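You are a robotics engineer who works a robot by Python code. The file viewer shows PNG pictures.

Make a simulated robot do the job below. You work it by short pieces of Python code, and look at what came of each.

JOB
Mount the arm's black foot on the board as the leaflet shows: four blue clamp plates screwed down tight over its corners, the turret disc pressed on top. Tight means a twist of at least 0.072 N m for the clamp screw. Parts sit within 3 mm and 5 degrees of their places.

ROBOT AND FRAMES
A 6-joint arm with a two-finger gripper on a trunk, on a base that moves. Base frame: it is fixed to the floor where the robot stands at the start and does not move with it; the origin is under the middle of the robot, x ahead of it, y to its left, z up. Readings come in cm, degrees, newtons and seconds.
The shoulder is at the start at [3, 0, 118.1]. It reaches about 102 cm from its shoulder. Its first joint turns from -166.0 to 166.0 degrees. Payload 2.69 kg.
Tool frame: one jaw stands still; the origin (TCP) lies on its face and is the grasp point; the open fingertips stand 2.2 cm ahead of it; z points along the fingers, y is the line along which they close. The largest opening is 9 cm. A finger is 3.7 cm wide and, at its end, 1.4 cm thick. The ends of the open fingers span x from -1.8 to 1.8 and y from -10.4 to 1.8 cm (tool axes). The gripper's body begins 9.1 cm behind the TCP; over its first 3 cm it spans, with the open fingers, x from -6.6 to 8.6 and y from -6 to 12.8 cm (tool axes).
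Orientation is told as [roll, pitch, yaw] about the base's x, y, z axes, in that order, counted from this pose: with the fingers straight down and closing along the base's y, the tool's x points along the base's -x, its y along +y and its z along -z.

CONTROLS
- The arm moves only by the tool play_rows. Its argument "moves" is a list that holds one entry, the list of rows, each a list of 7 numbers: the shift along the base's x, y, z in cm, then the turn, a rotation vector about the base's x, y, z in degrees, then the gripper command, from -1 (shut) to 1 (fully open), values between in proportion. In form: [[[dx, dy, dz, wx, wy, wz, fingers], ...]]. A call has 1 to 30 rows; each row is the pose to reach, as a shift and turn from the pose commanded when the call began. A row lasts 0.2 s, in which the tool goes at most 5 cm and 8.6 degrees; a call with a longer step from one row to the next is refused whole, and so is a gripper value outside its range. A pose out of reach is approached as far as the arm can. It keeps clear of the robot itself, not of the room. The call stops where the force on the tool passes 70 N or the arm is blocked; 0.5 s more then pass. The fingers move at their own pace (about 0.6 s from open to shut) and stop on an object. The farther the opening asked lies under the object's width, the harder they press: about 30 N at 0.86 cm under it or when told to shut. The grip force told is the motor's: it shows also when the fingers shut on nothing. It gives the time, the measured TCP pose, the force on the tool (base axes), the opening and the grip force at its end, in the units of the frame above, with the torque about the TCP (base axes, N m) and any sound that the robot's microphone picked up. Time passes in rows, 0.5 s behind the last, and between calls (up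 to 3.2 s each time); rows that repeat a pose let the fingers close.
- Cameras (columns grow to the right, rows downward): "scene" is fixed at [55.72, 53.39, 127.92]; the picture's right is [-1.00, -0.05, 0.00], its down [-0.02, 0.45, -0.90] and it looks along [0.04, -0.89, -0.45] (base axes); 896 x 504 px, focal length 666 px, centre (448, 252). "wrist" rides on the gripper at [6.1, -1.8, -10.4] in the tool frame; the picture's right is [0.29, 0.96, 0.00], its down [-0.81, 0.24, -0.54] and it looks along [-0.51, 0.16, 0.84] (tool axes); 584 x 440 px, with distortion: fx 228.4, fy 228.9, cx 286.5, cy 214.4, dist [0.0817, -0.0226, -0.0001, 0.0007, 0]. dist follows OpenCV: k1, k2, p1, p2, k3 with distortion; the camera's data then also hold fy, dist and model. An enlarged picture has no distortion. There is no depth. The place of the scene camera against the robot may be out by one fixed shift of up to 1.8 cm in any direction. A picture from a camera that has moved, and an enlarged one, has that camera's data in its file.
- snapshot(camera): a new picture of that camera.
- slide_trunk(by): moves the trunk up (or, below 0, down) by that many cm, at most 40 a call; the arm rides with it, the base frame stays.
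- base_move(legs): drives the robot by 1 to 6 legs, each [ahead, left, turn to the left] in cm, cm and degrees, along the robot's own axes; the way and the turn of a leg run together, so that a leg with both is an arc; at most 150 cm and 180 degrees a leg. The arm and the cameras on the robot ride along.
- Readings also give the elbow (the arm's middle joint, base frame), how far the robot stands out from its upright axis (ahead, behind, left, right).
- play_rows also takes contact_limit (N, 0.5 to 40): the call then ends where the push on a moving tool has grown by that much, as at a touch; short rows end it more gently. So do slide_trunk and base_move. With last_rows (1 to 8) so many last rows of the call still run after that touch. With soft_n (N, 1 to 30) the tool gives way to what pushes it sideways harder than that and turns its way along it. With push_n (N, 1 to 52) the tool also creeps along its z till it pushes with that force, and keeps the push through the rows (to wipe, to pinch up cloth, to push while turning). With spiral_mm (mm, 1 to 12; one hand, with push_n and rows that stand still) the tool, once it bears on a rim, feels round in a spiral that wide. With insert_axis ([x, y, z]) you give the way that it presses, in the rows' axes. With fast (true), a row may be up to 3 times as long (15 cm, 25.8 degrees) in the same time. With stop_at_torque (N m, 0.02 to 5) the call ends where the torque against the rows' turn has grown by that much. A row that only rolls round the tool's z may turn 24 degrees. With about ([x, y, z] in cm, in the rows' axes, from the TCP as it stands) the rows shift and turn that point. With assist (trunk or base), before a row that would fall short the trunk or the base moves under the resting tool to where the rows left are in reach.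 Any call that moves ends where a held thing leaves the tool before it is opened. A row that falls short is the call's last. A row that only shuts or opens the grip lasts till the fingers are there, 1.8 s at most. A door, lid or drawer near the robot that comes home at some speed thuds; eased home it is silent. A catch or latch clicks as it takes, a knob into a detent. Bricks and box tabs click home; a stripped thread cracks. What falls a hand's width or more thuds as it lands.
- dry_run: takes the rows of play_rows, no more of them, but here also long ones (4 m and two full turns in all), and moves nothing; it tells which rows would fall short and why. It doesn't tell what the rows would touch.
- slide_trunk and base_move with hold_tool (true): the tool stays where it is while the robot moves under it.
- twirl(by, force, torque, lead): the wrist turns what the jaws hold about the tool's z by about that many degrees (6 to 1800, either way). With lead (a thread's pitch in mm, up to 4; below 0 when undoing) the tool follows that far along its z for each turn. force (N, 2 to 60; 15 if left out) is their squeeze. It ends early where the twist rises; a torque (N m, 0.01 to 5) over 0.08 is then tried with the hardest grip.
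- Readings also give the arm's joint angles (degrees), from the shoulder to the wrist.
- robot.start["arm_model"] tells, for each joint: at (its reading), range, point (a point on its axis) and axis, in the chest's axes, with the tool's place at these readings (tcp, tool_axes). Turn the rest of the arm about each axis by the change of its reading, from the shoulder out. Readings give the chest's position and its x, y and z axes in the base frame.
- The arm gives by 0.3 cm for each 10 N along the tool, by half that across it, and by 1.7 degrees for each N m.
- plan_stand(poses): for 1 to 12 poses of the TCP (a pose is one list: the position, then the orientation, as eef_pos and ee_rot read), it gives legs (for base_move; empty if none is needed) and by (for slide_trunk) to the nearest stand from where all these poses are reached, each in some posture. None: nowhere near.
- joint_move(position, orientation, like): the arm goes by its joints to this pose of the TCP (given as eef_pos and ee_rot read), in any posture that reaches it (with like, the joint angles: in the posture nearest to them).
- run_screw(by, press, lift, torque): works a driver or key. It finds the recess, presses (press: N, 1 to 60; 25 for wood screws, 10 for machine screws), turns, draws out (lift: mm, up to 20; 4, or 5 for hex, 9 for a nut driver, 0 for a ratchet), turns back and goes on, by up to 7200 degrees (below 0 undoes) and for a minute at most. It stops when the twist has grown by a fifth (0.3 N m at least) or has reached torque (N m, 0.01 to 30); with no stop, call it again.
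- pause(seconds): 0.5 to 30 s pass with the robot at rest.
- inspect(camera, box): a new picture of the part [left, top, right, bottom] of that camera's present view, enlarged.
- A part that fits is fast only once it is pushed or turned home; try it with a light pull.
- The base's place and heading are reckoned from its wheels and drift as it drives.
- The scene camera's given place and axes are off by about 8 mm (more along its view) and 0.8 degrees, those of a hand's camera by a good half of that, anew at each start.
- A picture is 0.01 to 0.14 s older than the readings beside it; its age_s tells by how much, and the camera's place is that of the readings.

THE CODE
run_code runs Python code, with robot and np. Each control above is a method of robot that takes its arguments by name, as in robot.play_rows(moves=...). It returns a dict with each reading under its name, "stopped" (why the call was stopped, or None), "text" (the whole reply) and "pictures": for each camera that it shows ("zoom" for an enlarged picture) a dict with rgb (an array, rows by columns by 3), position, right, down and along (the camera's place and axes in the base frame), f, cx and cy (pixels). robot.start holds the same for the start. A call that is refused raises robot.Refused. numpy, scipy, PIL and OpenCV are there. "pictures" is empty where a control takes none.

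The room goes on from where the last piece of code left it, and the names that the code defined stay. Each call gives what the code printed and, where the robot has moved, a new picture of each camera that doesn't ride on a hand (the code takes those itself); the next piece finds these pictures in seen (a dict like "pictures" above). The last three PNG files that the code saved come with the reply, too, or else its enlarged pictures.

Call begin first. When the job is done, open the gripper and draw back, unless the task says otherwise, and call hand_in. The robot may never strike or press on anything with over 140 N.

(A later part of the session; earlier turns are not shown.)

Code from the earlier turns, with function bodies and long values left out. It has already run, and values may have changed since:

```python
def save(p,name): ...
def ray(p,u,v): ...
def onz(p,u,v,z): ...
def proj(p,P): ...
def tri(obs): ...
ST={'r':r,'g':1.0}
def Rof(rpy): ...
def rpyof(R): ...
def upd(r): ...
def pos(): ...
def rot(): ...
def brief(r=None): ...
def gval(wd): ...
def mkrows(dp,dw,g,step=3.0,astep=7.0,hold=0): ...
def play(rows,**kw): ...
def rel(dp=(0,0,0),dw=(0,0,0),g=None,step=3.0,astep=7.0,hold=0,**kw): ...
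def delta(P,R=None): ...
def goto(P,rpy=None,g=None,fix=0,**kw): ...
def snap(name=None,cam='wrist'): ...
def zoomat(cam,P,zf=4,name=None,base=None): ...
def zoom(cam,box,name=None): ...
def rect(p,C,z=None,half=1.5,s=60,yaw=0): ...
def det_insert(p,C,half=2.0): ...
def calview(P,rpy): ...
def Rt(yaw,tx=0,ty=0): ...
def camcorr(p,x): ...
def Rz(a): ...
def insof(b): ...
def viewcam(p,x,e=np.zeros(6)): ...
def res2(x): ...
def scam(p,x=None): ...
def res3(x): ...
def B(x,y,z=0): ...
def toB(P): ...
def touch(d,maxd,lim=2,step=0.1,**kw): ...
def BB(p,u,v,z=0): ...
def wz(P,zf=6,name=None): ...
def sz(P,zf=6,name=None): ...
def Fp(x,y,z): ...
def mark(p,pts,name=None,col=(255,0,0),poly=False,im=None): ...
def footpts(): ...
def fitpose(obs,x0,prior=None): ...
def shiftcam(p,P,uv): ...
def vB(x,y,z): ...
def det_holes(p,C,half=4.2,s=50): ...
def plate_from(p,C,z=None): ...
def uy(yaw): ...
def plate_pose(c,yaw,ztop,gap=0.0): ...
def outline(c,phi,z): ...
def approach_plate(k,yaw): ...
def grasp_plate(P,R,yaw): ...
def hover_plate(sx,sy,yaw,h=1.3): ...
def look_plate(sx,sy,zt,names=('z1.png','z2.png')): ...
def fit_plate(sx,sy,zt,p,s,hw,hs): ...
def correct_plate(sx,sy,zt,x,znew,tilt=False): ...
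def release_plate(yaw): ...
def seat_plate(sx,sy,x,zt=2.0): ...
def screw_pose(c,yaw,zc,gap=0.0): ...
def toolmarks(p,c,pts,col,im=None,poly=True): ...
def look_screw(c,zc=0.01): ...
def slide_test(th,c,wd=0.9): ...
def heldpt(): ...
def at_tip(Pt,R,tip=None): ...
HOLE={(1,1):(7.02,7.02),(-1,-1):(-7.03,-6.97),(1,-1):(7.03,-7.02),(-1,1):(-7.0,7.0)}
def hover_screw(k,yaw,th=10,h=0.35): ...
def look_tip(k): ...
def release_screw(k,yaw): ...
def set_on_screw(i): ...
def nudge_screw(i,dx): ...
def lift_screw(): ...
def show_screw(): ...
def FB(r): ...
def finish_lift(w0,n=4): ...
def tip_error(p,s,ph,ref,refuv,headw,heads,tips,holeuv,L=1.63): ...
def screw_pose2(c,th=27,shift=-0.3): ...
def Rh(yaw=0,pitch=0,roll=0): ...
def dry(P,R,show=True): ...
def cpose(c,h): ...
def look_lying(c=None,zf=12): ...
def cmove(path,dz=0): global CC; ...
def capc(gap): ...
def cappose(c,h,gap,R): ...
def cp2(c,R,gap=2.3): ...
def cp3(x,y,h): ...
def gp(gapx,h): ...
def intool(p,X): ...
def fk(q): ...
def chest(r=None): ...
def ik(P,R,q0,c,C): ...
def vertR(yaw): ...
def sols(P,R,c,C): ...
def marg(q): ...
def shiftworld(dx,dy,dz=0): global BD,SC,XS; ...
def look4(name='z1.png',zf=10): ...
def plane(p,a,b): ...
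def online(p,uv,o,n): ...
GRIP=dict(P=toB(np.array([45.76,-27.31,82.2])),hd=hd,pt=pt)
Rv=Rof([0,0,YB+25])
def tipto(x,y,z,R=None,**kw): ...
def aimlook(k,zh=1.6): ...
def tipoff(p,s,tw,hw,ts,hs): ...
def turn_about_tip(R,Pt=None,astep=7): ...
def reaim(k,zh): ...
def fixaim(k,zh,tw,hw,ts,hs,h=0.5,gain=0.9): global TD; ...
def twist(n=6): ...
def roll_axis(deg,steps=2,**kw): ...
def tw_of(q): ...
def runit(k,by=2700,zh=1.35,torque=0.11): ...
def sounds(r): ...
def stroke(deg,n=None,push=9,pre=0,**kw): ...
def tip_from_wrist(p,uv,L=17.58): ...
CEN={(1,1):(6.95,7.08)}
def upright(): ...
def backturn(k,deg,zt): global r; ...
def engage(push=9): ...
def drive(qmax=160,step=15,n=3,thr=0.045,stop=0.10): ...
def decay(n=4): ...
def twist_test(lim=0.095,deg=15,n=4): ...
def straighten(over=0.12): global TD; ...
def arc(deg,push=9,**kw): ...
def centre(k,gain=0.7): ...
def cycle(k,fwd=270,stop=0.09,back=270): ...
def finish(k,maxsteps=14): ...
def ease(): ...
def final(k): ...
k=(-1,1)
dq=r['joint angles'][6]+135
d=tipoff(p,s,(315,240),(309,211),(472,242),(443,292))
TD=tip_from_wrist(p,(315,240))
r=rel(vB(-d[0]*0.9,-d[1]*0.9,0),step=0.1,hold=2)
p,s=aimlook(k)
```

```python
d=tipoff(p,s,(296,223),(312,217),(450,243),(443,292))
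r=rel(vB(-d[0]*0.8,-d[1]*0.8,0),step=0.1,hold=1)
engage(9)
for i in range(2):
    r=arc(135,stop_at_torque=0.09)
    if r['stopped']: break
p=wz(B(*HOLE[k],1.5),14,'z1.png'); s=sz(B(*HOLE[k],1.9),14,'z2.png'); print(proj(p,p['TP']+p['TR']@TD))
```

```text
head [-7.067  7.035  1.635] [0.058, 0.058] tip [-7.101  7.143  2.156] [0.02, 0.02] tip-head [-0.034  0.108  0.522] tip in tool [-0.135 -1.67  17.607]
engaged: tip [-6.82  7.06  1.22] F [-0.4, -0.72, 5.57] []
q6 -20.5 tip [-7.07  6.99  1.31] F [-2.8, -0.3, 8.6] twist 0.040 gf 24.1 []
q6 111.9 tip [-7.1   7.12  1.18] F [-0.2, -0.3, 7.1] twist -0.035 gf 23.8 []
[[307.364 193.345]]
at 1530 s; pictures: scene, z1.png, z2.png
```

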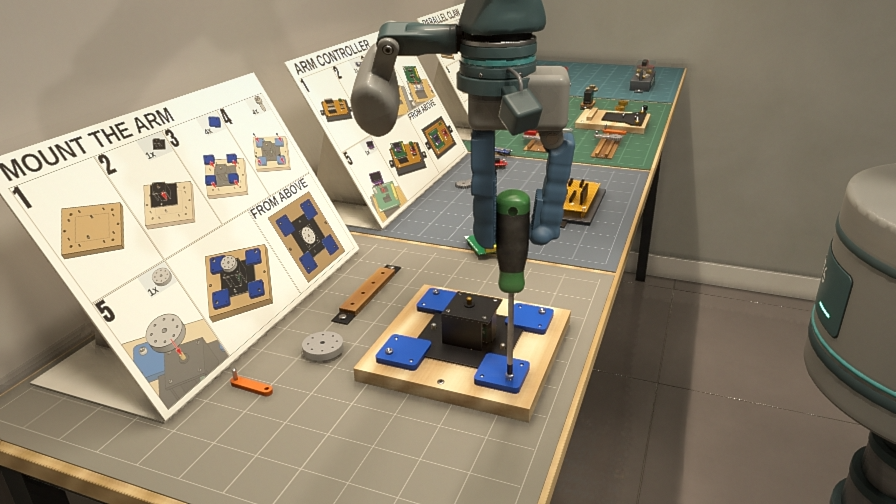

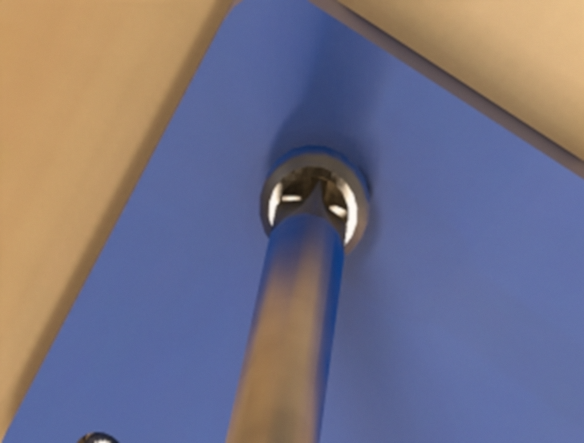

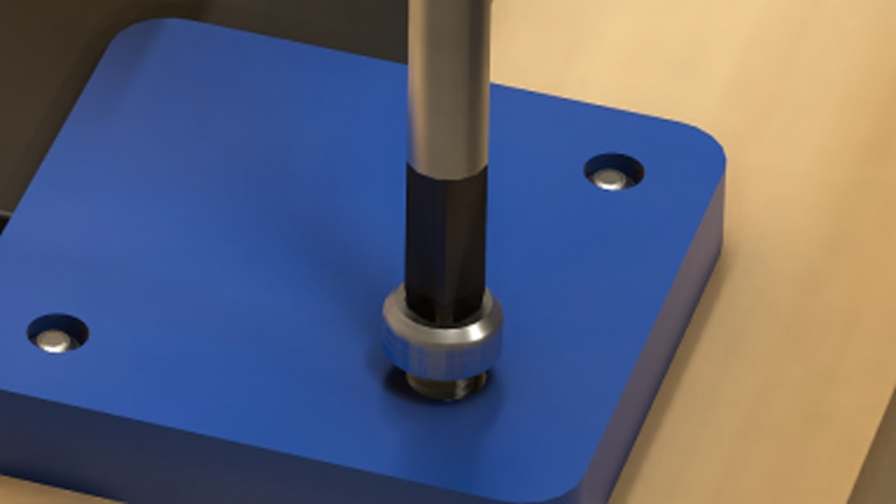

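```python
CEN[k]=(-7.0,7.03)
for i in range(5):
    res=cycle(k); print(i,res)
    if res: break
p=wz(B(*HOLE[k],1.3),14,'z1.png'); s=sz(B(*HOLE[k],1.9),14,'z2.png'); print(proj(p,p['TP']+p['TR']@TD))
```

```text
q6 -20.4 tip [-7.05  6.91  2.02] F [0.1, -0.5, -0.9] twist -0.006 gf 24.4 []
q6 -158.9 tip [-6.93  7.18  2.11] F [0.1, 0.0, -0.1] twist -0.028 gf 24.8 []
centred by [-0.07 -0.23] engaged: tip [-6.87  7.11  1.2 ] was 1.18 F [0.72, 0.66, 5.86]
q6 -21.2 tip [-7.04  7.04  1.15] F [-1.4, 1.4, 10.8] twist 0.022 gf 24.0 []
q6 110.9 tip [-6.96  7.24  1.06] F [1.4, 2.6, 7.4] twist -0.015 gf 23.6 []
0 None
q6 -20.5 tip [-6.95  6.81  2.01] F [-0.4, 0.2, -0.4] twist -0.008 gf 24.4 []
q6 -159.0 tip [-6.99  6.97  1.98] F [-0.2, 0.1, -0.3] twist 0.017 gf 23.9 []
centred by [-0.02  0.08] engaged: tip [-6.88  7.09  1.06] was 1.06 F [-0.02, 0.62, 7.32]
q6 -20.7 tip [-7.1   6.96  1.06] F [-0.8, 0.5, 6.8] twist -0.026 gf 24.5 []
q6 111.3 tip [-7.09  7.18  0.98] F [-0.1, 1.1, 8.0] twist 0.011 gf 24.1 []
1 None
q6 -20.5 tip [-7.    6.92  1.82] F [-0.2, 0.2, -1.1] twist 0.010 gf 24.5 []
q6 -158.7 tip [-6.88  7.03  1.88] F [0.3, 0.0, -0.5] twist -0.005 gf 23.8 []
centred by [0.03 0.06] engaged: tip [-6.97  7.11  1.04] was 0.98 F [0.01, 0.11, 7.09]
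q6 -20.7 tip [-6.98  6.85  1.16] F [-0.9, 1.0, 9.5] twist -0.010 gf 23.6 []
q6 111.1 tip [-7.16  7.17  0.96] F [-0.1, -0.1, 9.2] twist -0.010 gf 24.3 []
2 None
q6 -20.5 tip [-7.02  6.89  1.71] F [0.1, -0.6, -1.0] twist -0.005 gf 23.7 []
q6 -158.7 tip [-6.84  7.15  1.51] F [0.4, -0.5, -0.9] twist 0.027 gf 23.9 []
centred by [-0.01 -0.01] engaged: tip [-6.88  7.2   0.92] was 0.96 F [-0.34, 0.08, 7.6]
q6 -20.6 tip [-7.07  6.86  1.11] F [-1.5, 0.4, 9.8] twist 0.035 gf 24.0 []
q6 111.4 tip [-7.23  7.27  0.98] F [-0.5, 0.8, 8.8] twist 0.023 gf 23.9 []
3 None
q6 -20.5 tip [-6.93  7.    1.48] F [-0.5, -0.1, -0.9] twist 0.017 gf 24.2 []
q6 -158.6 tip [-6.86  7.17  1.65] F [-0.1, 0.0, -1.8] twist 0.008 gf 24.3 []
centred by [-0.04 -0.11] engaged: tip [-6.85  7.04  1.03] was 0.98 F [0.9, 0.51, 6.36]
q6 -21.0 tip [-7.03  6.83  1.03] F [-0.4, 0.7, 9.2] twist -0.013 gf 24.1 []
q6 111.0 tip [-7.06  7.21  0.86] F [0.2, 0.4, 8.7] twist 0.018 gf 24.3 []
4 None
[[326.875 181.095]]
at 1630 s; pictures: scene, z1.png, z2.png
```

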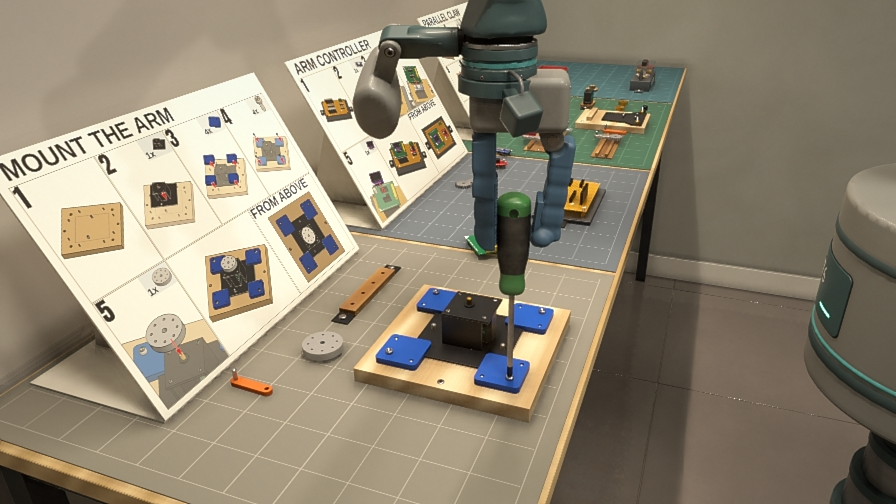

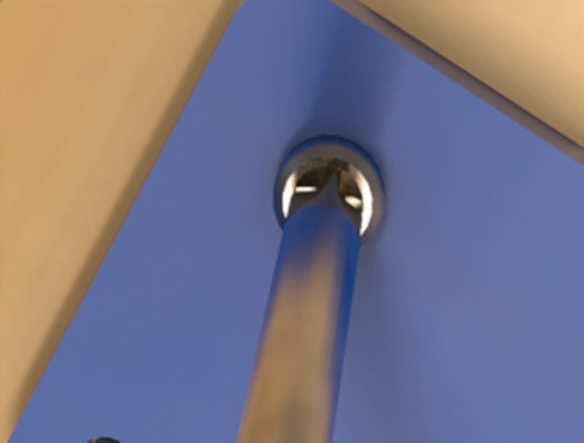

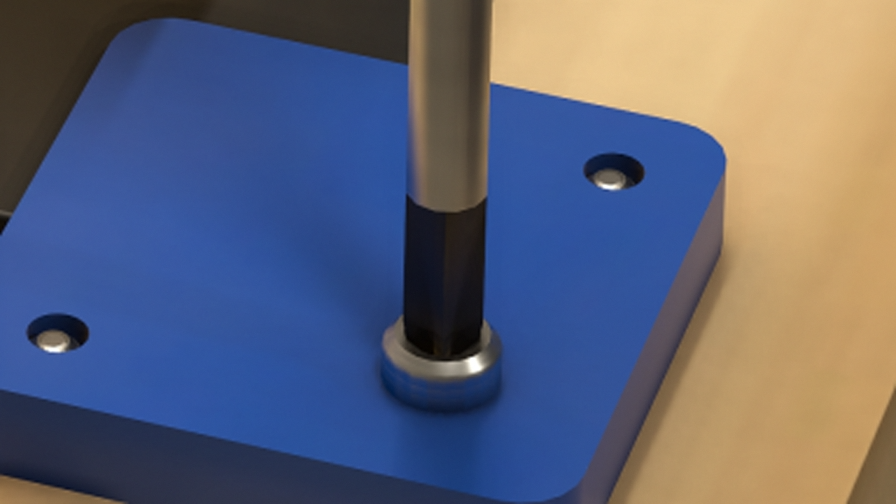

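```python
res=cycle(k,fwd=0); print(res)
if not res:
    res=finish(k,16); print(res)
    if res=='rise': r=final(k)
p=wz(B(*HOLE[k],1.3),14,'z1.png'); s=sz(B(*HOLE[k],1.9),14,'z2.png')
```

```text
q6 -20.3 tip [-7.09  6.79  1.64] F [0.6, 0.5, -1.1] twist -0.002 gf 24.0 []
q6 -158.6 tip [-6.96  7.01  1.61] F [-0.3, -1.0, -0.3] twist -0.004 gf 23.9 []
centred by [-0.08 -0.03] engaged: tip [-7.06  6.97  1.26] was 0.86 F [-0.23, -0.95, 7.62]
not engaged?
miss
at 1643 s; pictures: scene, z1.png, z2.png
```

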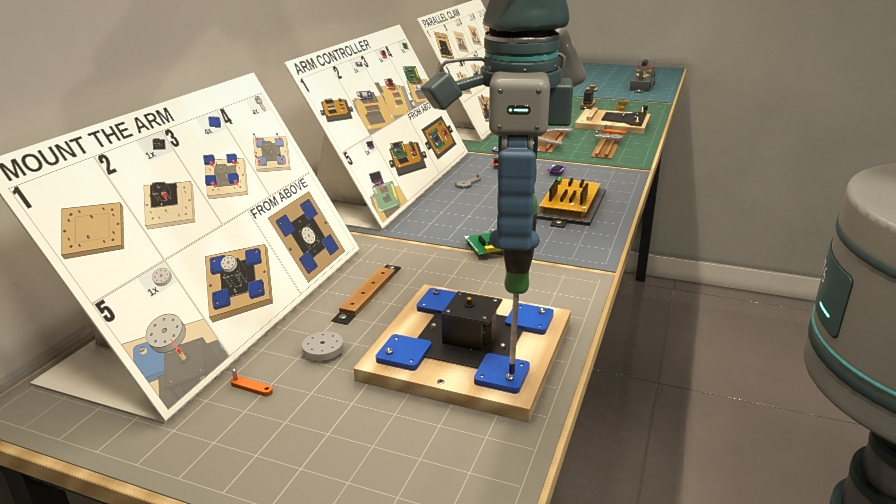

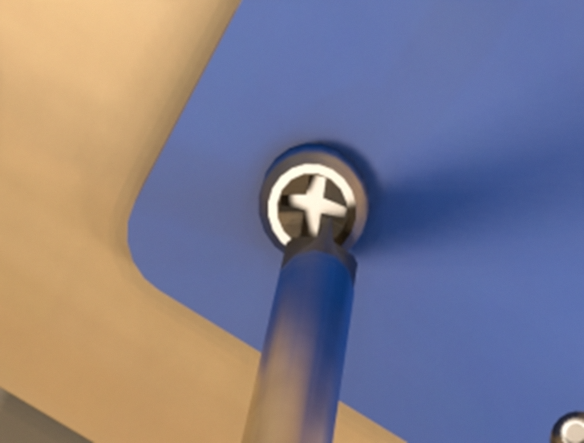

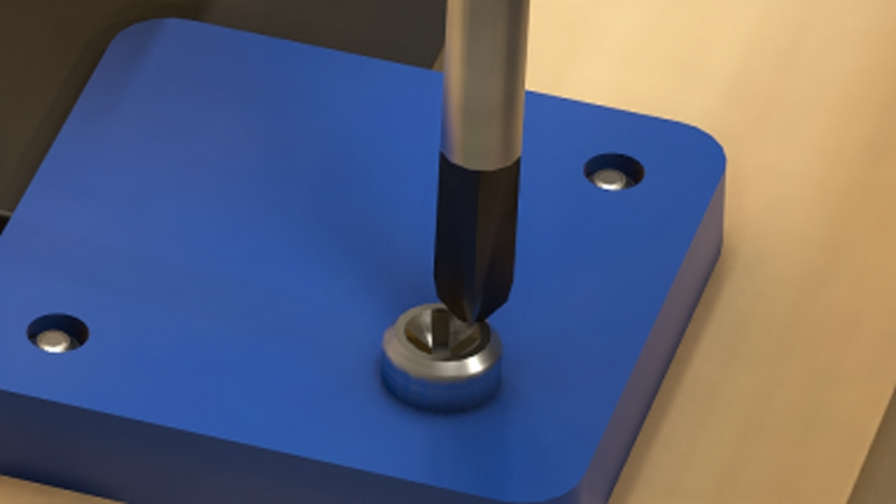

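```python
d=tipoff(p,s,(323,234),(312,207),(472,322),(441,331))
r=rel([0,0,0.7],step=0.2); r=rel(vB(-d[0]*0.9,-d[1]*0.9,0),step=0.1,hold=1); r=rel([0,0,-0.3],step=0.15)
r=play([[0,0,0,0,0,0,-1]]*6,push_n=9); t=toB(pos()+rot()@TD); print(t,r['mean force'])
if t[2]<1.08:
    res=finish(k,16); print(res)
    if res=='rise': r=final(k)
p=wz(B(*HOLE[k],1.3),14,'z1.png'); s=sz(B(*HOLE[k],1.9),14,'z2.png')
```

```text
head [-6.964  7.002  1.203] [0.03, 0.03] tip [-7.126  6.808  1.184] [0.052, 0.052] tip-head [-0.162 -0.194 -0.02 ] tip in tool [-0.154 -1.492 17.606]
[-6.955  7.218  0.978] [0.26, -0.85, 7.01]
q6 -143.1 tip [-6.82  7.15  0.94] F [-0.4, -1.6, 7.7] twist -0.005 []
q6 -127.8 tip [-6.83  7.21  1.01] F [-0.2, -1.9, 8.0] twist 0.006 []
q6 -112.7 tip [-6.88  7.11  1.  ] F [-0.4, -1.5, 10.1] twist 0.026 []
q6 -97.2 tip [-6.82  7.07  0.94] F [-1.7, -3.2, 9.5] twist 0.005 []
q6 -80.9 tip [-6.86  7.09  0.93] F [-0.3, -1.4, 8.8] twist -0.004 []
q6 -65.4 tip [-6.75  7.14  0.9 ] F [-2.4, -1.8, 9.8] twist 0.019 []
q6 -49.9 tip [-6.88  7.02  1.01] F [-1.1, -2.5, 8.6] twist 0.038 []
q6 -35.6 tip [-6.92  7.19  0.89] F [-1.1, -1.6, 10.8] twist 0.004 []
q6 -19.6 tip [-6.82  7.05  0.83] F [-1.5, -1.4, 11.2] twist 0.009 []
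q6 -5.3 tip [-6.75  7.11  0.83] F [-2.3, -0.7, 10.9] twist 0.042 []
q6 9.7 tip [-6.78  6.94  0.94] F [-1.7, -1.1, 7.6] twist 0.045 []
q6 24.1 tip [-6.84  6.88  0.7 ] F [-3.0, -1.0, 8.0] twist 0.114 []
rise
side load [-2.6 -1.2  0. ] -> [-1.16, -0.86, 8.82]
q6 22.8 tip [-6.86  7.04  0.86] F [-0.9, -1.2, 8.3] twist 0.016 []
    at rest [0.025, 0.045, 0.009, 0.006] mean 0.021
q6 36.6 tip [-6.85  7.03  0.98] F [-0.7, -0.2, 9.7] twist 0.081 []
turned 14.0 stopped None
q6 36.0 tip [-6.77  6.88  0.92] F [-2.0, -0.5, 7.9] twist -0.006 []
    at rest [0.075, 0.018, 0.044, 0.026] mean 0.041
q6 44.4 tip [-6.76  6.94  0.92] F [0.1, -0.9, -1.7] twist -0.009 ['stopped in row 4: the torque grew by the amount asked; the commanded pose is now the measured one']
turned 8.8 stopped stopped in row 4: the torque grew by the amount asked; the commanded pose is now the measured one
at 1676 s; pictures: scene, z1.png, z2.png
```

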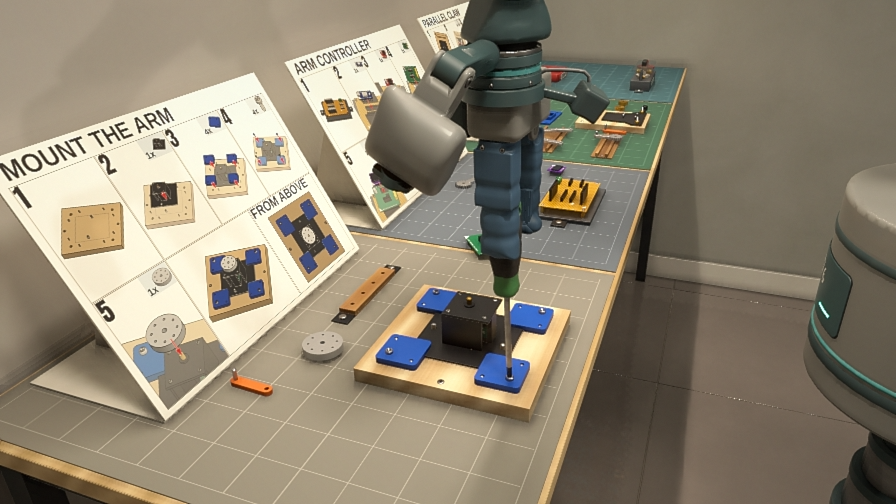

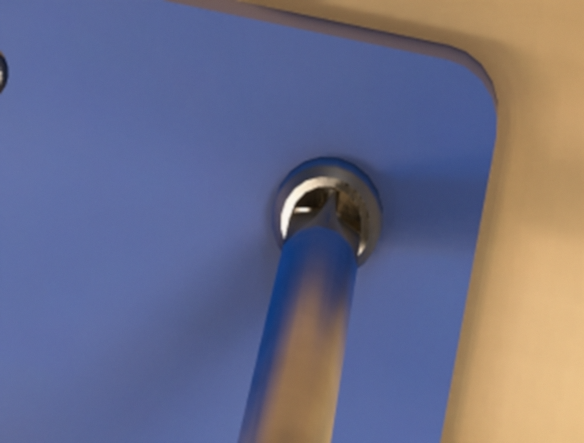

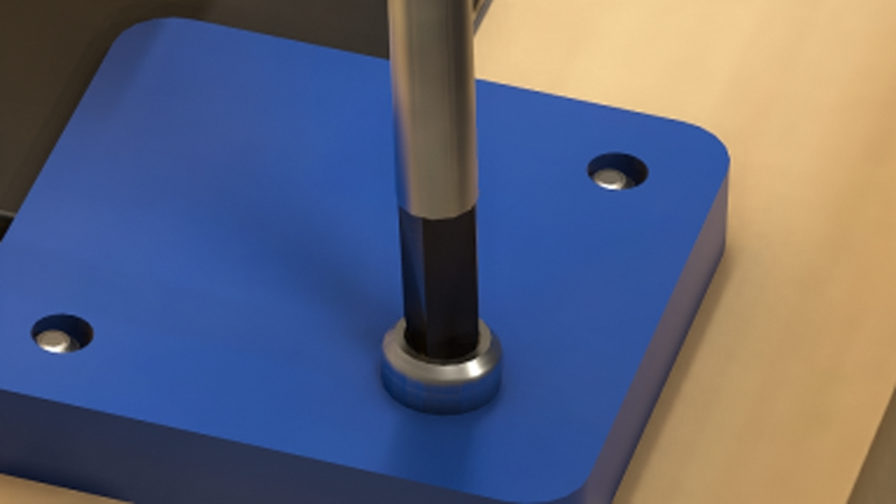

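```python
r=play([[0,0,0,0,0,0,-1]]*5,push_n=10)
r=stroke(14,n=4,push=10,stop_at_torque=0.15)
r=twist_test(lim=0.095,deg=8,n=3)
r=rel([0,0,1.6],step=0.2,hold=1); brief()
s=sz(B(-5.8,5.8,1.0),10,'z3.png')
r=rel([0,0,2],step=1.0)
k=(-1,-1); CEN[k]=(-7.02,-6.96); HOLE[k]=CEN[k]
R1=Rof([0,0,-154.6+90])
r=tipto(*HOLE[k],4.5,R=R1,step=2.0,hold=1); r=tipto(*HOLE[k],1.8,R=R1,step=0.4,hold=2,contact_limit=3); brief(); print(r['joint angles'])
p,s=aimlook(k,1.2)
```

```text
q6 56.7 tip [-6.99  6.95  0.99] F [-1.3, -0.3, 10.0] twist 0.126 []
q6 55.3 tip [-6.89  6.88  0.88] F [-1.3, 0.1, 7.0] twist 0.000 []
    at rest [0.046, 0.047, 0.028, 0.02] mean 0.035
q6 58.4 tip [-6.95  6.87  0.86] F [-1.0, -0.1, -0.2] twist 0.010 ['stopped in row 3: the torque grew by the amount asked; the commanded pose is now the measured one']
turned 3.2 stopped stopped in row 3: the torque grew by the amount asked; the commanded pose is now the measured one
t 1685.7 p [54.11, -2.1, 102.18] r [-0.8, 0.6, -38.3] F [0.0, -0.1, 0.0] T [0.01, -0.07, 0.0] w 3.1 gf 29.1 | stop: None ["joints allow a turn about the tool's z of: [110.0, -230.0]"]
t 1690.8 p [50.0, -15.95, 101.52] r [0.3, 0.2, -64.4] F [-0.3, 0.1, -0.9] T [0.01, 0.01, 0.02] w 3.1 gf 29.4 | stop: None ['mean force: [-0.1, 0.04, -0.7]', "joints allow a turn about the tool's z of: [100.0, -240.0]"]
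[-25.2, 27.2, 0.0, 102.6, 0.3, 49.8, 71.7]
tip by arm [-0.046  0.013  0.494] | wrist tip px [320.2 231.1] head px [324.  223.8] | scene tip px [459.4 230.6] head px [452.  277.5]
at 1691 s; pictures: scene, z3.png, z1.png, z2.png
```

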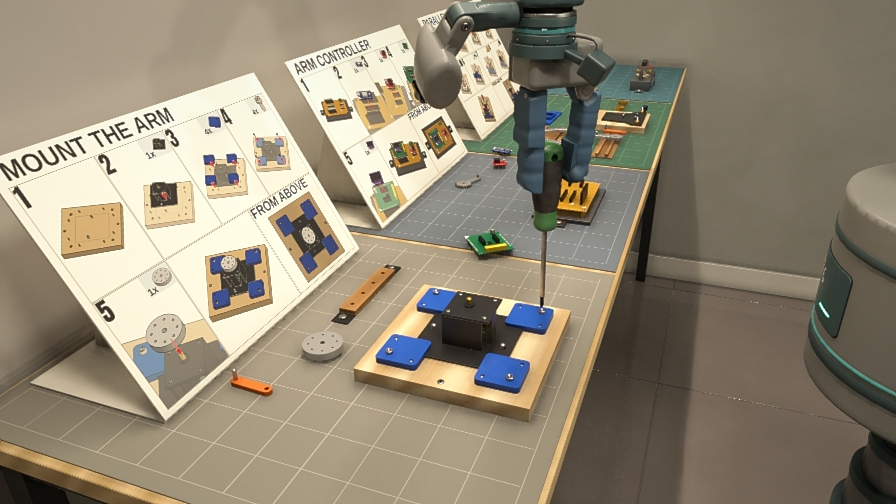

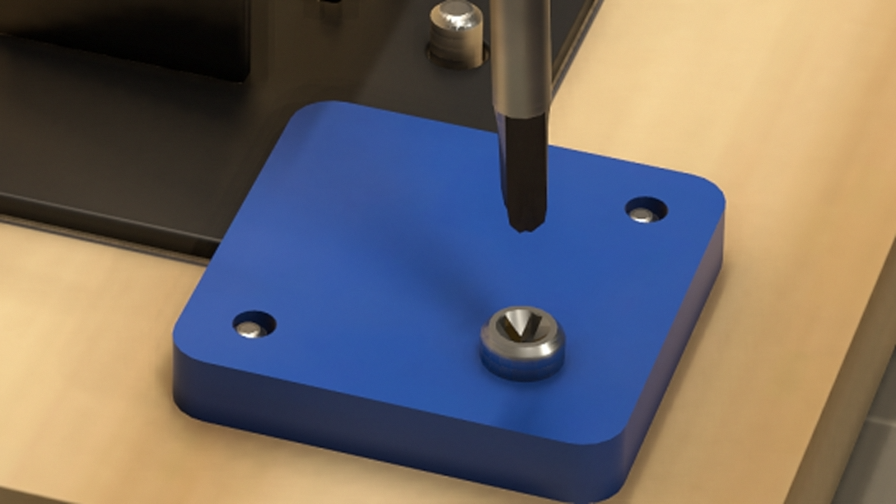

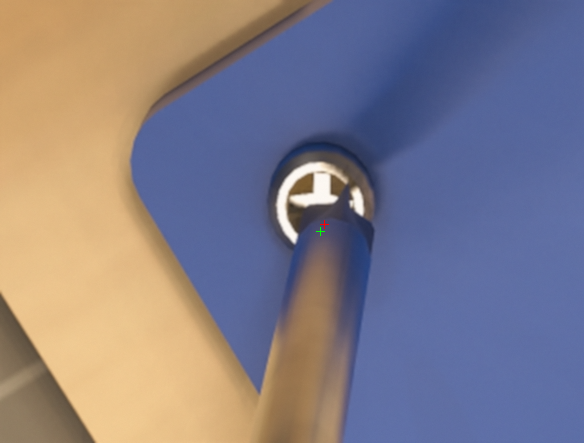

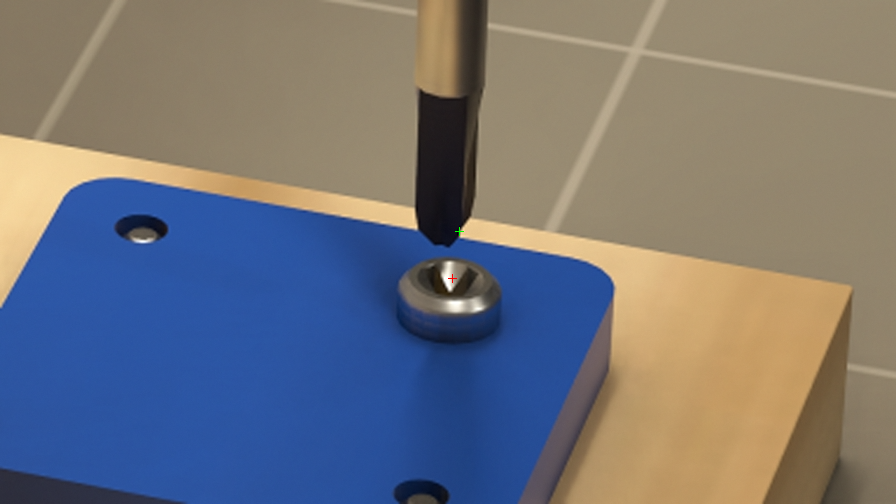

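```python
d=tipoff(p,s,(346,194),(320,204),(442,246),(450,277)); TD=tip_from_wrist(p,(346,194)); print(TD)
r=rel([0,0,0.2]); arc(-12,push=0)
r=rel(vB(-d[0]*0.9,-d[1]*0.9,0),step=0.1,hold=2)
p,s=aimlook(k,1.2)
```

```text
head [-7.099 -6.893  1.238] [0.078, 0.078] tip [-7.107 -6.598  1.717] [0.106, 0.106] tip-head [-0.008  0.295  0.479] tip in tool [ 0.222 -1.436 17.559]
[ 0.281 -1.52  17.58 ]
q6 60.5 tip [-7.18 -6.52  1.89] F [0.2, 0.1, -1.0] twist 0.019 gf 29.8 []
tip by arm [-0.141  0.065  0.778] | wrist tip px [307.1 207.3] head px [308.8 207.1] | scene tip px [470.3 207.3] head px [452.  277.5]
at 1694 s; pictures: scene, z1.png, z2.png
```

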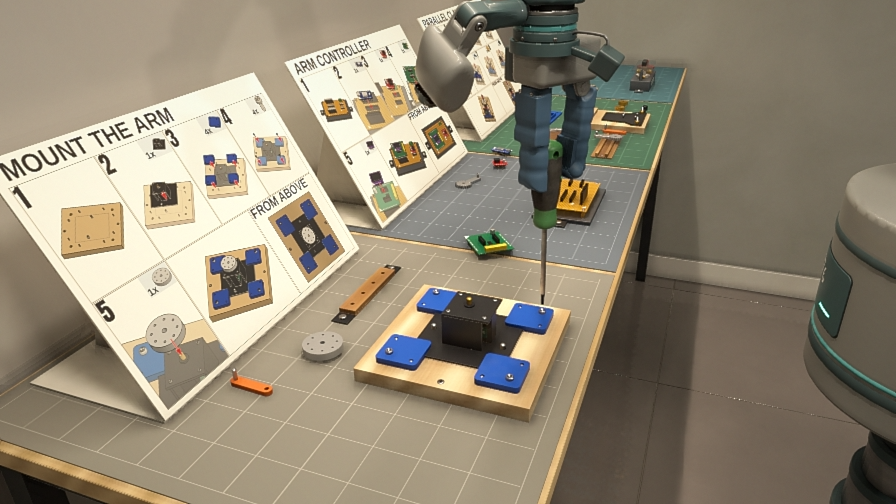

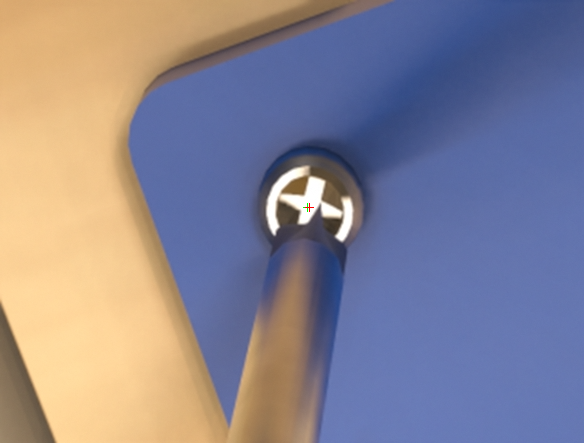

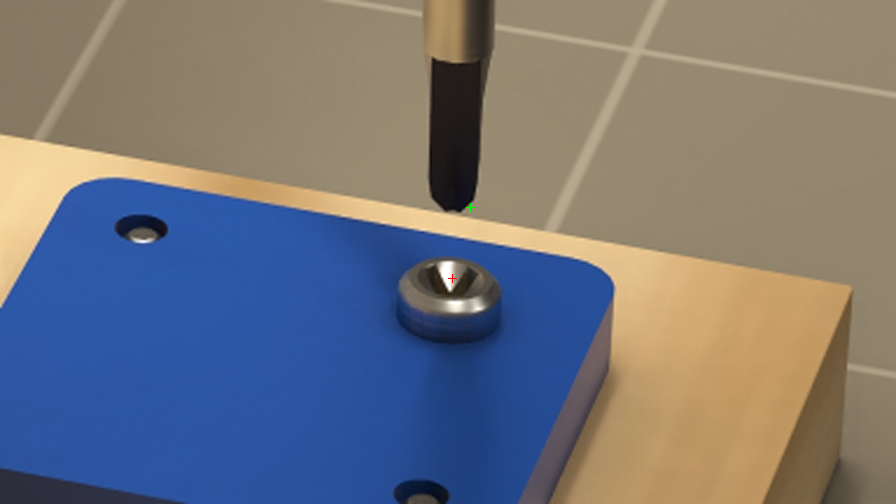

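```python
d=tipoff(p,s,(318,212),(310,209),(452,211),(450,277)); TD=tip_from_wrist(p,(318,212))
r=rel(vB(-d[0]*0.7,-d[1]*0.7,-0.2),step=0.1,hold=1)
engage(10); ease()
p=wz(B(*HOLE[k],1.3),14,'z1.png'); s=sz(B(*HOLE[k],1.6),14,'z2.png')
t=toB(pos()+rot()@TD)
if t[2]<1.08: r=twist_test(lim=0.095,deg=15,n=4)
```

```text
head [-7.006 -6.956  1.203] [0.001, 0.001] tip [-7.058 -6.823  1.949] [0.037, 0.037] tip-head [-0.053  0.133  0.746] tip in tool [ 0.238 -1.403 17.609]
engaged: tip [-6.99 -6.88  0.95] F [-0.36, 0.82, 6.26] []
side load [-0.2  1.2  0. ] -> [0.08, 0.19, 9.17]
q6 58.3 tip [-7.1  -6.78  0.83] F [0.4, 0.5, 8.9] twist -0.028 []
    at rest [-0.032, -0.003, 0.018, -0.036] mean -0.013
q6 64.0 tip [-7.09 -6.82  0.92] F [-0.2, 0.1, -0.2] twist -0.007 ['stopped in row 4: the torque grew by the amount asked; the commanded pose is now the measured one']
turned 5.6 stopped stopped in row 4: the torque grew by the amount asked; the commanded pose is now the measured one
at 1704 s; pictures: scene, z1.png, z2.png
```

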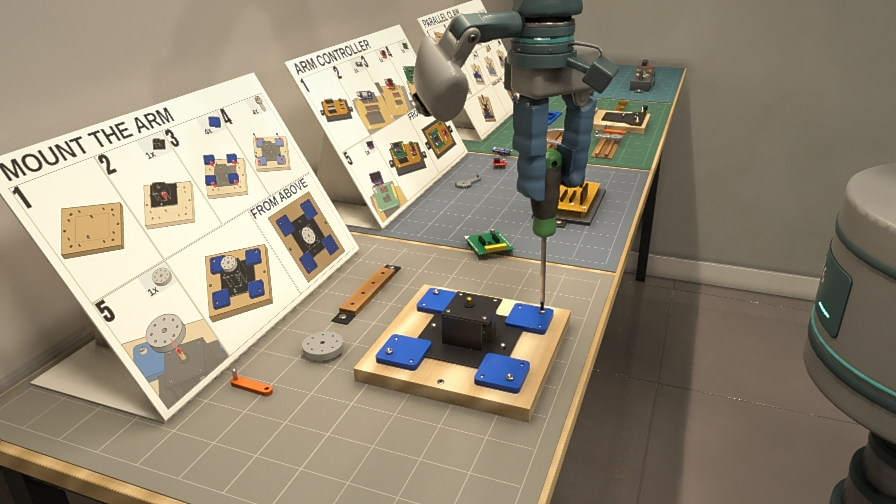

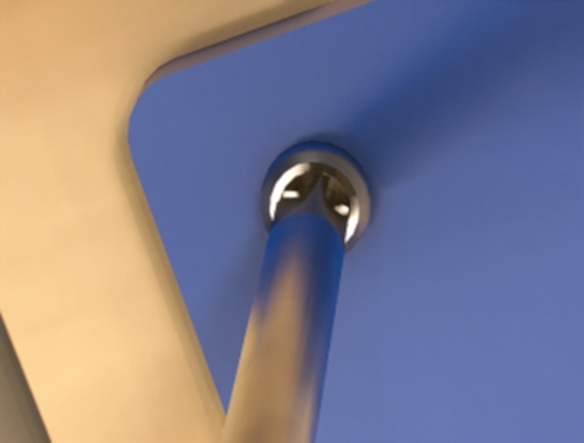

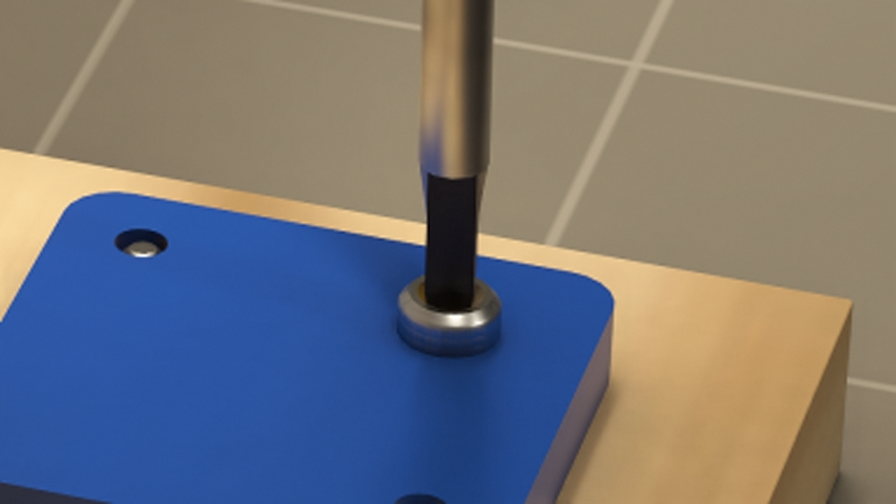

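```python
r=play([[0,0,0,0,0,0,-1]]*5,push_n=10)
for i in range(3):
    r=twist_test(lim=0.095,deg=8,n=3)
    if r['stopped']: break
r=rel([0,0,1.6],step=0.2,hold=1); r=rel([0,0,10],step=1.5); brief()
s=sz(B(0,0,1.2),3.8,'z1.png')
```

```text
q6 62.4 tip [-7.09 -6.8   0.84] F [0.0, 0.1, 9.1] twist -0.030 []
    at rest [-0.028, 0.009, 0.055, 0.003] mean 0.010
q6 67.7 tip [-7.12 -6.83  0.85] F [-0.6, -0.3, -1.3] twist -0.031 ['stopped in row 3: the torque grew by the amount asked; the commanded pose is now the measured one']
turned 5.4 stopped stopped in row 3: the torque grew by the amount asked; the commanded pose is now the measured one
t 1714.4 p [50.07, -15.89, 112.27] r [-0.4, 0.2, -59.6] F [0.5, -0.1, -0.1] T [0.0, -0.02, -0.04] w 3.1 gf 30.3 | stop: None ["joints allow a turn about the tool's z of: [100.0, -240.0]"]
at 1714 s; pictures: scene, z1.png
```

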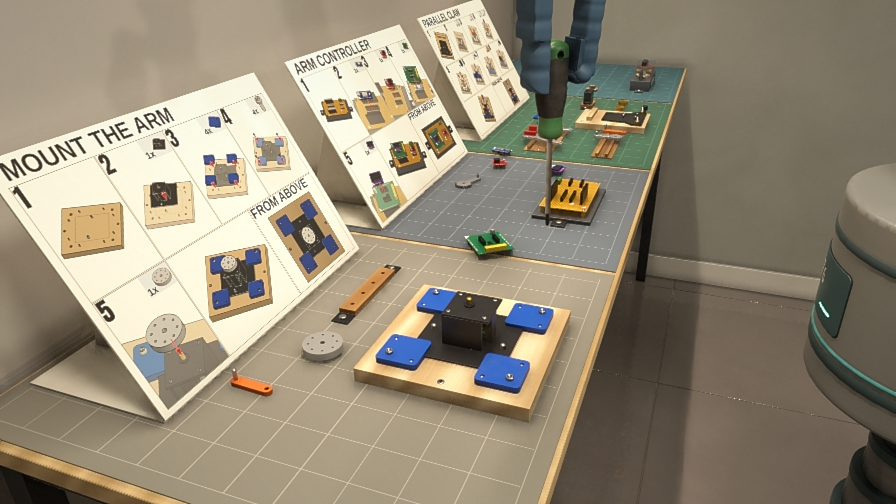

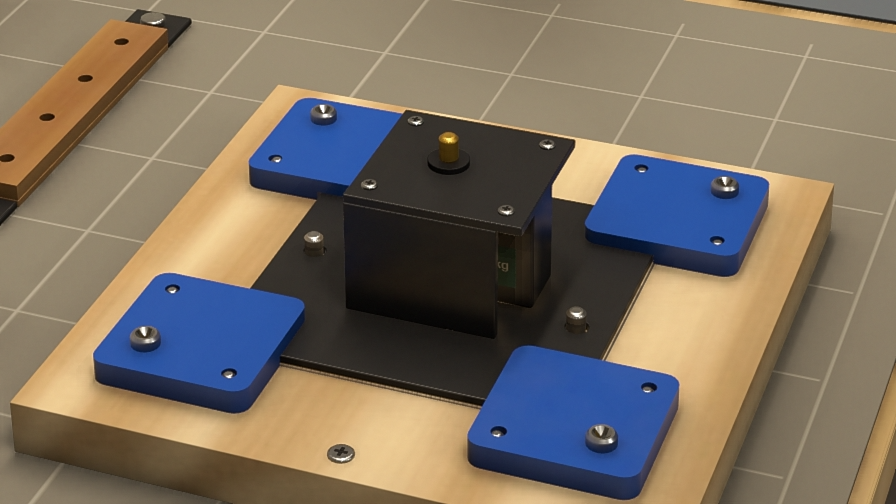

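```python
Rd2=Rh(-11.8,5.0); Pd2=B(*GRIP['P'])+vB(0.05,0,0.05); print(GRIP)
c0,C0=chest()
for dz in (0,-10,-16):
    for nm,P in (('low',Pd2),('high',Pd2+[0,0,24+dz+16-16])):
        print(dz,nm,[(np.round(q).astype(int).tolist(),int(marg(q))) for q in sols(P,Rd2,c0+[0,0,dz],C0) if q[5]>0])
qa=np.array(ST['r']['joint angles']); Ph=Pd2+[0,0,29]
qb=[q for q in sols(Ph,Rd2,c0,C0) if q[5]>0][0]; print(qa,qb)
for t in np.linspace(0,1,9):
    a,b,pts=fk(qa+(qb-qa)*t); print(round(t,2),toB(c0+C0@a),'tip',toB(c0+C0@(a+b@TD)))
```

```text
{'P': array([ -6.11 , -18.002,   0.028]), 'hd': np.float64(-12.720205089922151), 'pt': np.float64(3.2637488200611355)}
0 low [([-32, 72, 0, 130, -136, 101, 15], 13)]
0 high [([-31, 29, 0, 147, -136, 83, -2], 0)]
-10 low [([-32, 56, 0, 140, -136, 97, 11], 7)]
-10 high [([-31, 29, 0, 147, -136, 83, -2], 0)]
-16 low [([-31, 45, 0, 144, -137, 92, 6], 2)]
-16 high [([-31, 29, 0, 147, -136, 83, -2], 0)]
[-25.5  20.8   0.   94.6  -0.1  64.9  67.5] [ -31.441   19.353    0.     147.752 -135.174   75.752   -8.869]
0.0 [-6.033 -5.45  29.982] tip [-7.284 -6.457 12.415]
0.12 [ -7.554 -12.49   27.19 ] tip [ -8.21  -18.845  10.748]
0.25 [ -8.236 -18.75   26.356] tip [ -7.304 -29.477  12.383]
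0.38 [ -8.013 -23.548  26.935] tip [ -4.539 -37.133  16.233]
0.5 [ -7.059 -26.397  28.249] tip [ -0.335 -41.     20.989]
0.62 [ -5.78  -27.071  29.599] tip [  4.488 -40.774  25.357]
0.75 [ -4.752 -25.632  30.394] tip [  8.833 -36.687  28.288]
0.88 [ -4.636 -22.42   30.255] tip [ 11.5   -29.461  29.147]
1.0 [ -6.058 -18.002  29.078] tip [ 11.4   -20.191  27.817]
at 1714 s; pictures: none, as the robot has not moved
```

```python
r=rel([0,0,4],step=1.5)
r=upd(robot.base_move(legs=[[-8,-3,0]])); brief()
Ph=Pd2+[0,0,30]; c0,C0=chest()
qa=np.array(ST['r']['joint angles']); qb=[q for q in sols(Ph,Rd2,c0,C0) if q[5]>0][0]; print(qb,marg(qb))
print('lowest tip',min(toB(c0+C0@(lambda a,b,_:a+b@TD)(*fk(qa+(qb-qa)*t)))[2] for t in np.linspace(0,1,21)))
try:
    r=upd(robot.joint_move(position=[float(x) for x in Ph],orientation=[float(x) for x in rpyof(Rd2)],like=[float(x) for x in qb])); brief()
    r=goto(Pd2+[0,0,11],Rd2,step=2.0,hold=2); brief(); print(r['joint angles'])
    C=B(-5.8,-5.8,0.8); p=wz(B(-2,-12,0),1.2); mark(p,[B(-4.1,-7.5,0.8),B(-7,-7,1.2),B(7,-7,1.2),B(10,-10,0),B(-10,-10,0)],'z1.png')
    s=sz(pos()+rot()@np.array([0,-1.6,9]),4.5); mark(s,[pos()+rot()@TD],'z2.png')
except robot.Refused as e: print('refused',e)
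```

```text
t 1717.2 p [41.5, -16.43, 116.12] r [-0.4, 0.2, -59.6] F [0.4, 0.7, -0.6] T [0.0, 0.02, -0.02] w 3.1 gf 29.5 | stop: None 
[ -29.221   24.097    0.     133.764 -135.334   68.72   -15.201] 13.236136240927692
lowest tip 14.616637261927764
refused it found no way there; nothing moved
at 1717 s; pictures: scene
```

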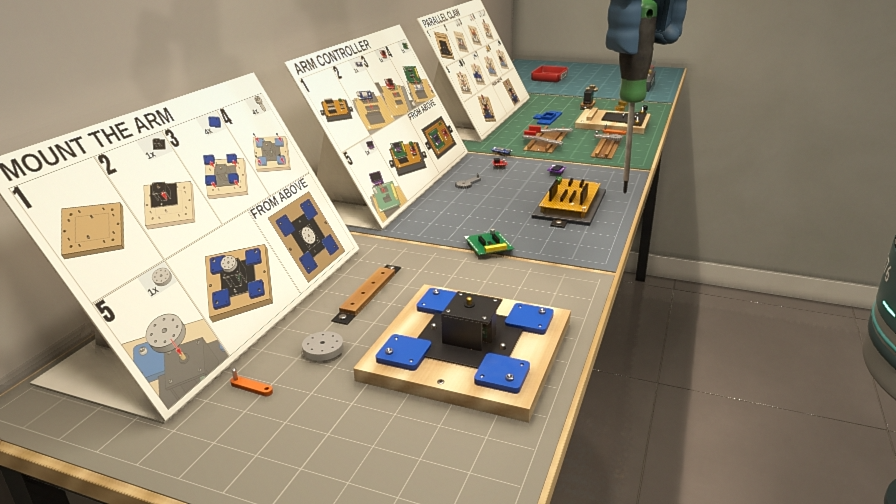

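```python
r=goto(B(-8,-12,33),Rv,step=1.5,astep=7,hold=1); brief(); print(r['joint angles'])
for Ph,Rr in [(Pd2+[0,0,29],Rd2),(Pd2+[0,0,29],Rh(-12.7,3.2)),(Pd2+vB(3,0,26),Rh(-12,15))]:
    qb=[q for q in sols(Ph,Rr,*chest()) if q[5]>0][0]
    try:
        r=upd(robot.joint_move(position=[float(x) for x in Ph],orientation=[float(x) for x in rpyof(Rr)],like=[float(x) for x in qb])); brief(); print(r['joint angles']); break
    except robot.Refused as e: print('refused',e)
```

```text
t 1720.2 p [46.11, -20.97, 115.04] r [-0.3, 0.1, 6.8] F [0.5, -0.6, -0.7] T [0.01, 0.0, -0.01] w 3.1 gf 29.4 | stop: None ["joints allow a turn about the tool's z of: [170.0, -160.0]"]
[-20.4, 25.2, 0.0, 83.2, -0.3, 71.5, -4.0]
t 1724.1 p [46.11, -27.57, 111.23] r [2.7, 84.7, 153.2] F [0.2, -0.3, -0.1] T [0.01, 0.04, -0.02] w 3.1 gf 29.6 | stop: None 
[-29.5, 25.2, 0.0, 134.0, -135.5, 69.4, -14.7]
at 1724 s; pictures: scene
```

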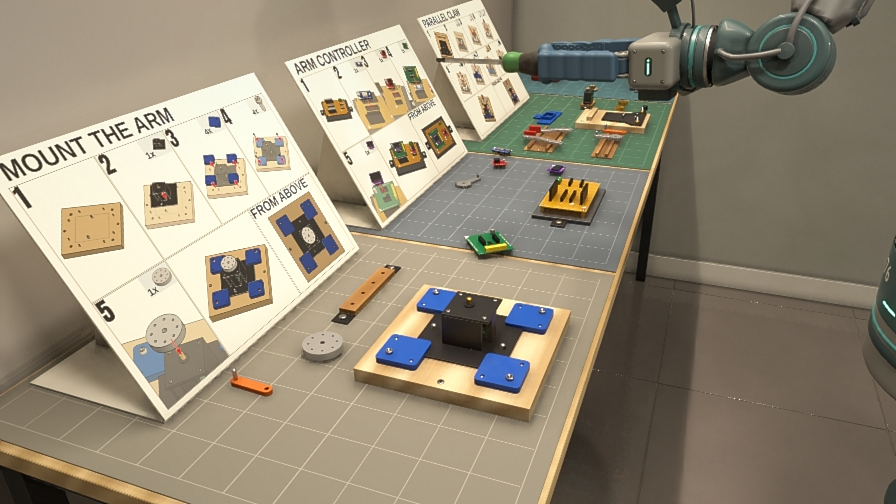

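```python
r=upd(robot.slide_trunk(by=-16)); brief()
r=goto(Pd2+[0,0,6],Rd2,step=1.2,hold=2); brief(); print(r['joint angles'])
p=wz(B(0,-13,0),1.5); mark(p,[B(-4.1,-7.5,0.8),B(7,-7,1.2),B(4.1,-7.5,0.8),B(10,-10,0)],'z1.png')
s=sz(pos()+rot()@np.array([0,-1.6,7]),4.2); mark(s,[p['TP']+p['TR']@TD],'z2.png'); print(proj(s,p['TP']+p['TR']@TD))
```

```text
t 1726.7 p [46.07, -27.62, 95.28] r [0.7, 84.9, 151.2] F [0.7, -0.3, -1.4] T [-0.04, 0.04, -0.02] w 3.1 gf 29.3 | stop: None 
t 1728.9 p [45.94, -27.38, 88.21] r [0.9, 84.8, 151.4] F [0.7, -0.5, -1.0] T [0.02, 0.07, -0.01] w 3.1 gf 29.7 | stop: None ['mean force: [0.14, -0.03, -0.95]', "joints allow a turn about the tool's z of: [180.0, -160.0]"]
[-29.7, 36.2, 0.0, 133.4, -137.4, 77.3, -7.0]
[[177.362 201.832]]
at 1729 s; pictures: scene, z1.png, z2.png
```

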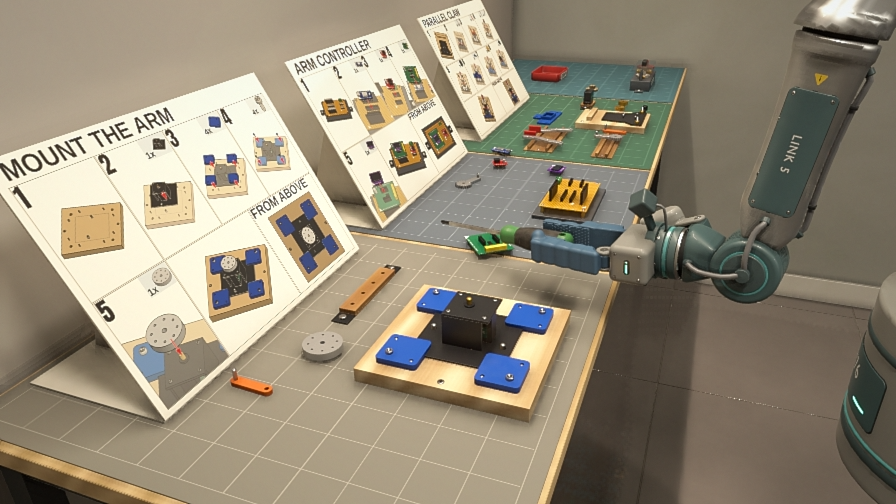

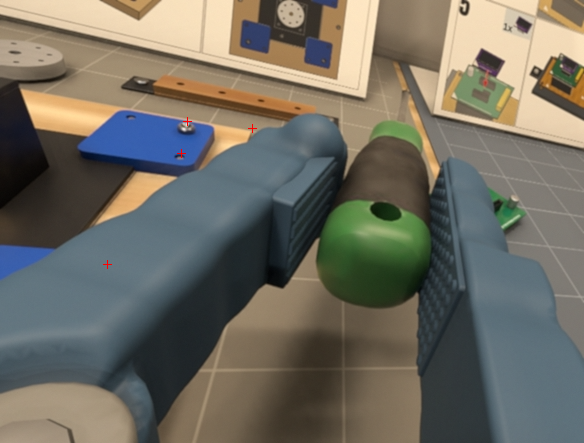

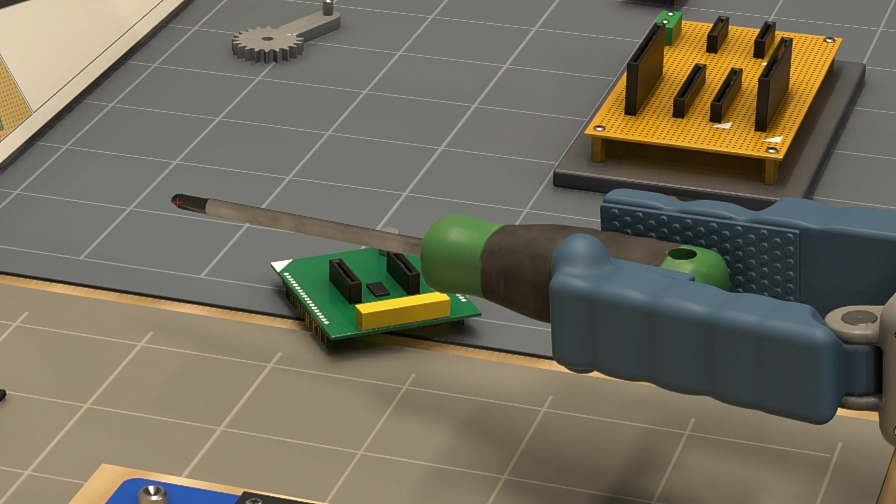

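```python
shiftworld(-0.2,0)
Pd2=B(*GRIP['P'])+vB(0.0,0.05,0.05)
r=goto(Pd2+[0,0,0.9],Rd2,step=0.3,hold=1,contact_limit=3); brief()
r=rel([0,0,-1.3],step=0.07,hold=2,contact_limit=1.8); brief(); print(toB(pos()),'tip',toB(pos()+rot()@TD))
s=sz(B(-3,-16,0),3.6,'z1.png')
```

```text
t 1733.1 p [46.16, -27.22, 83.09] r [-1.0, 85.2, 148.9] F [0.3, -0.1, -1.0] T [-0.02, 0.04, -0.01] w 3.1 gf 29.7 | stop: None ["joints allow a turn about the tool's z of: [170.0, -170.0]"]
t 1737.0 p [46.23, -27.29, 82.33] r [-1.0, 85.2, 148.9] F [1.1, -0.3, -0.6] T [0.02, 0.06, 0.0] w 3.1 gf 30.3 | stop: stopped in row 17: the force on the tool changed by as much as was asked; the commanded pose now lies on the row's line, as far along as the tool got ["joints allow a turn about the tool's z of: [170.0, -170.0]", "stopped in row 17: the force on the tool changed by as much as was asked; the commanded pose now lies on the row's line, as far along as the tool got"]
[ -5.778 -17.819   0.158] tip [ 11.666 -20.146  -1.039]
at 1737 s; pictures: scene, z1.png
```

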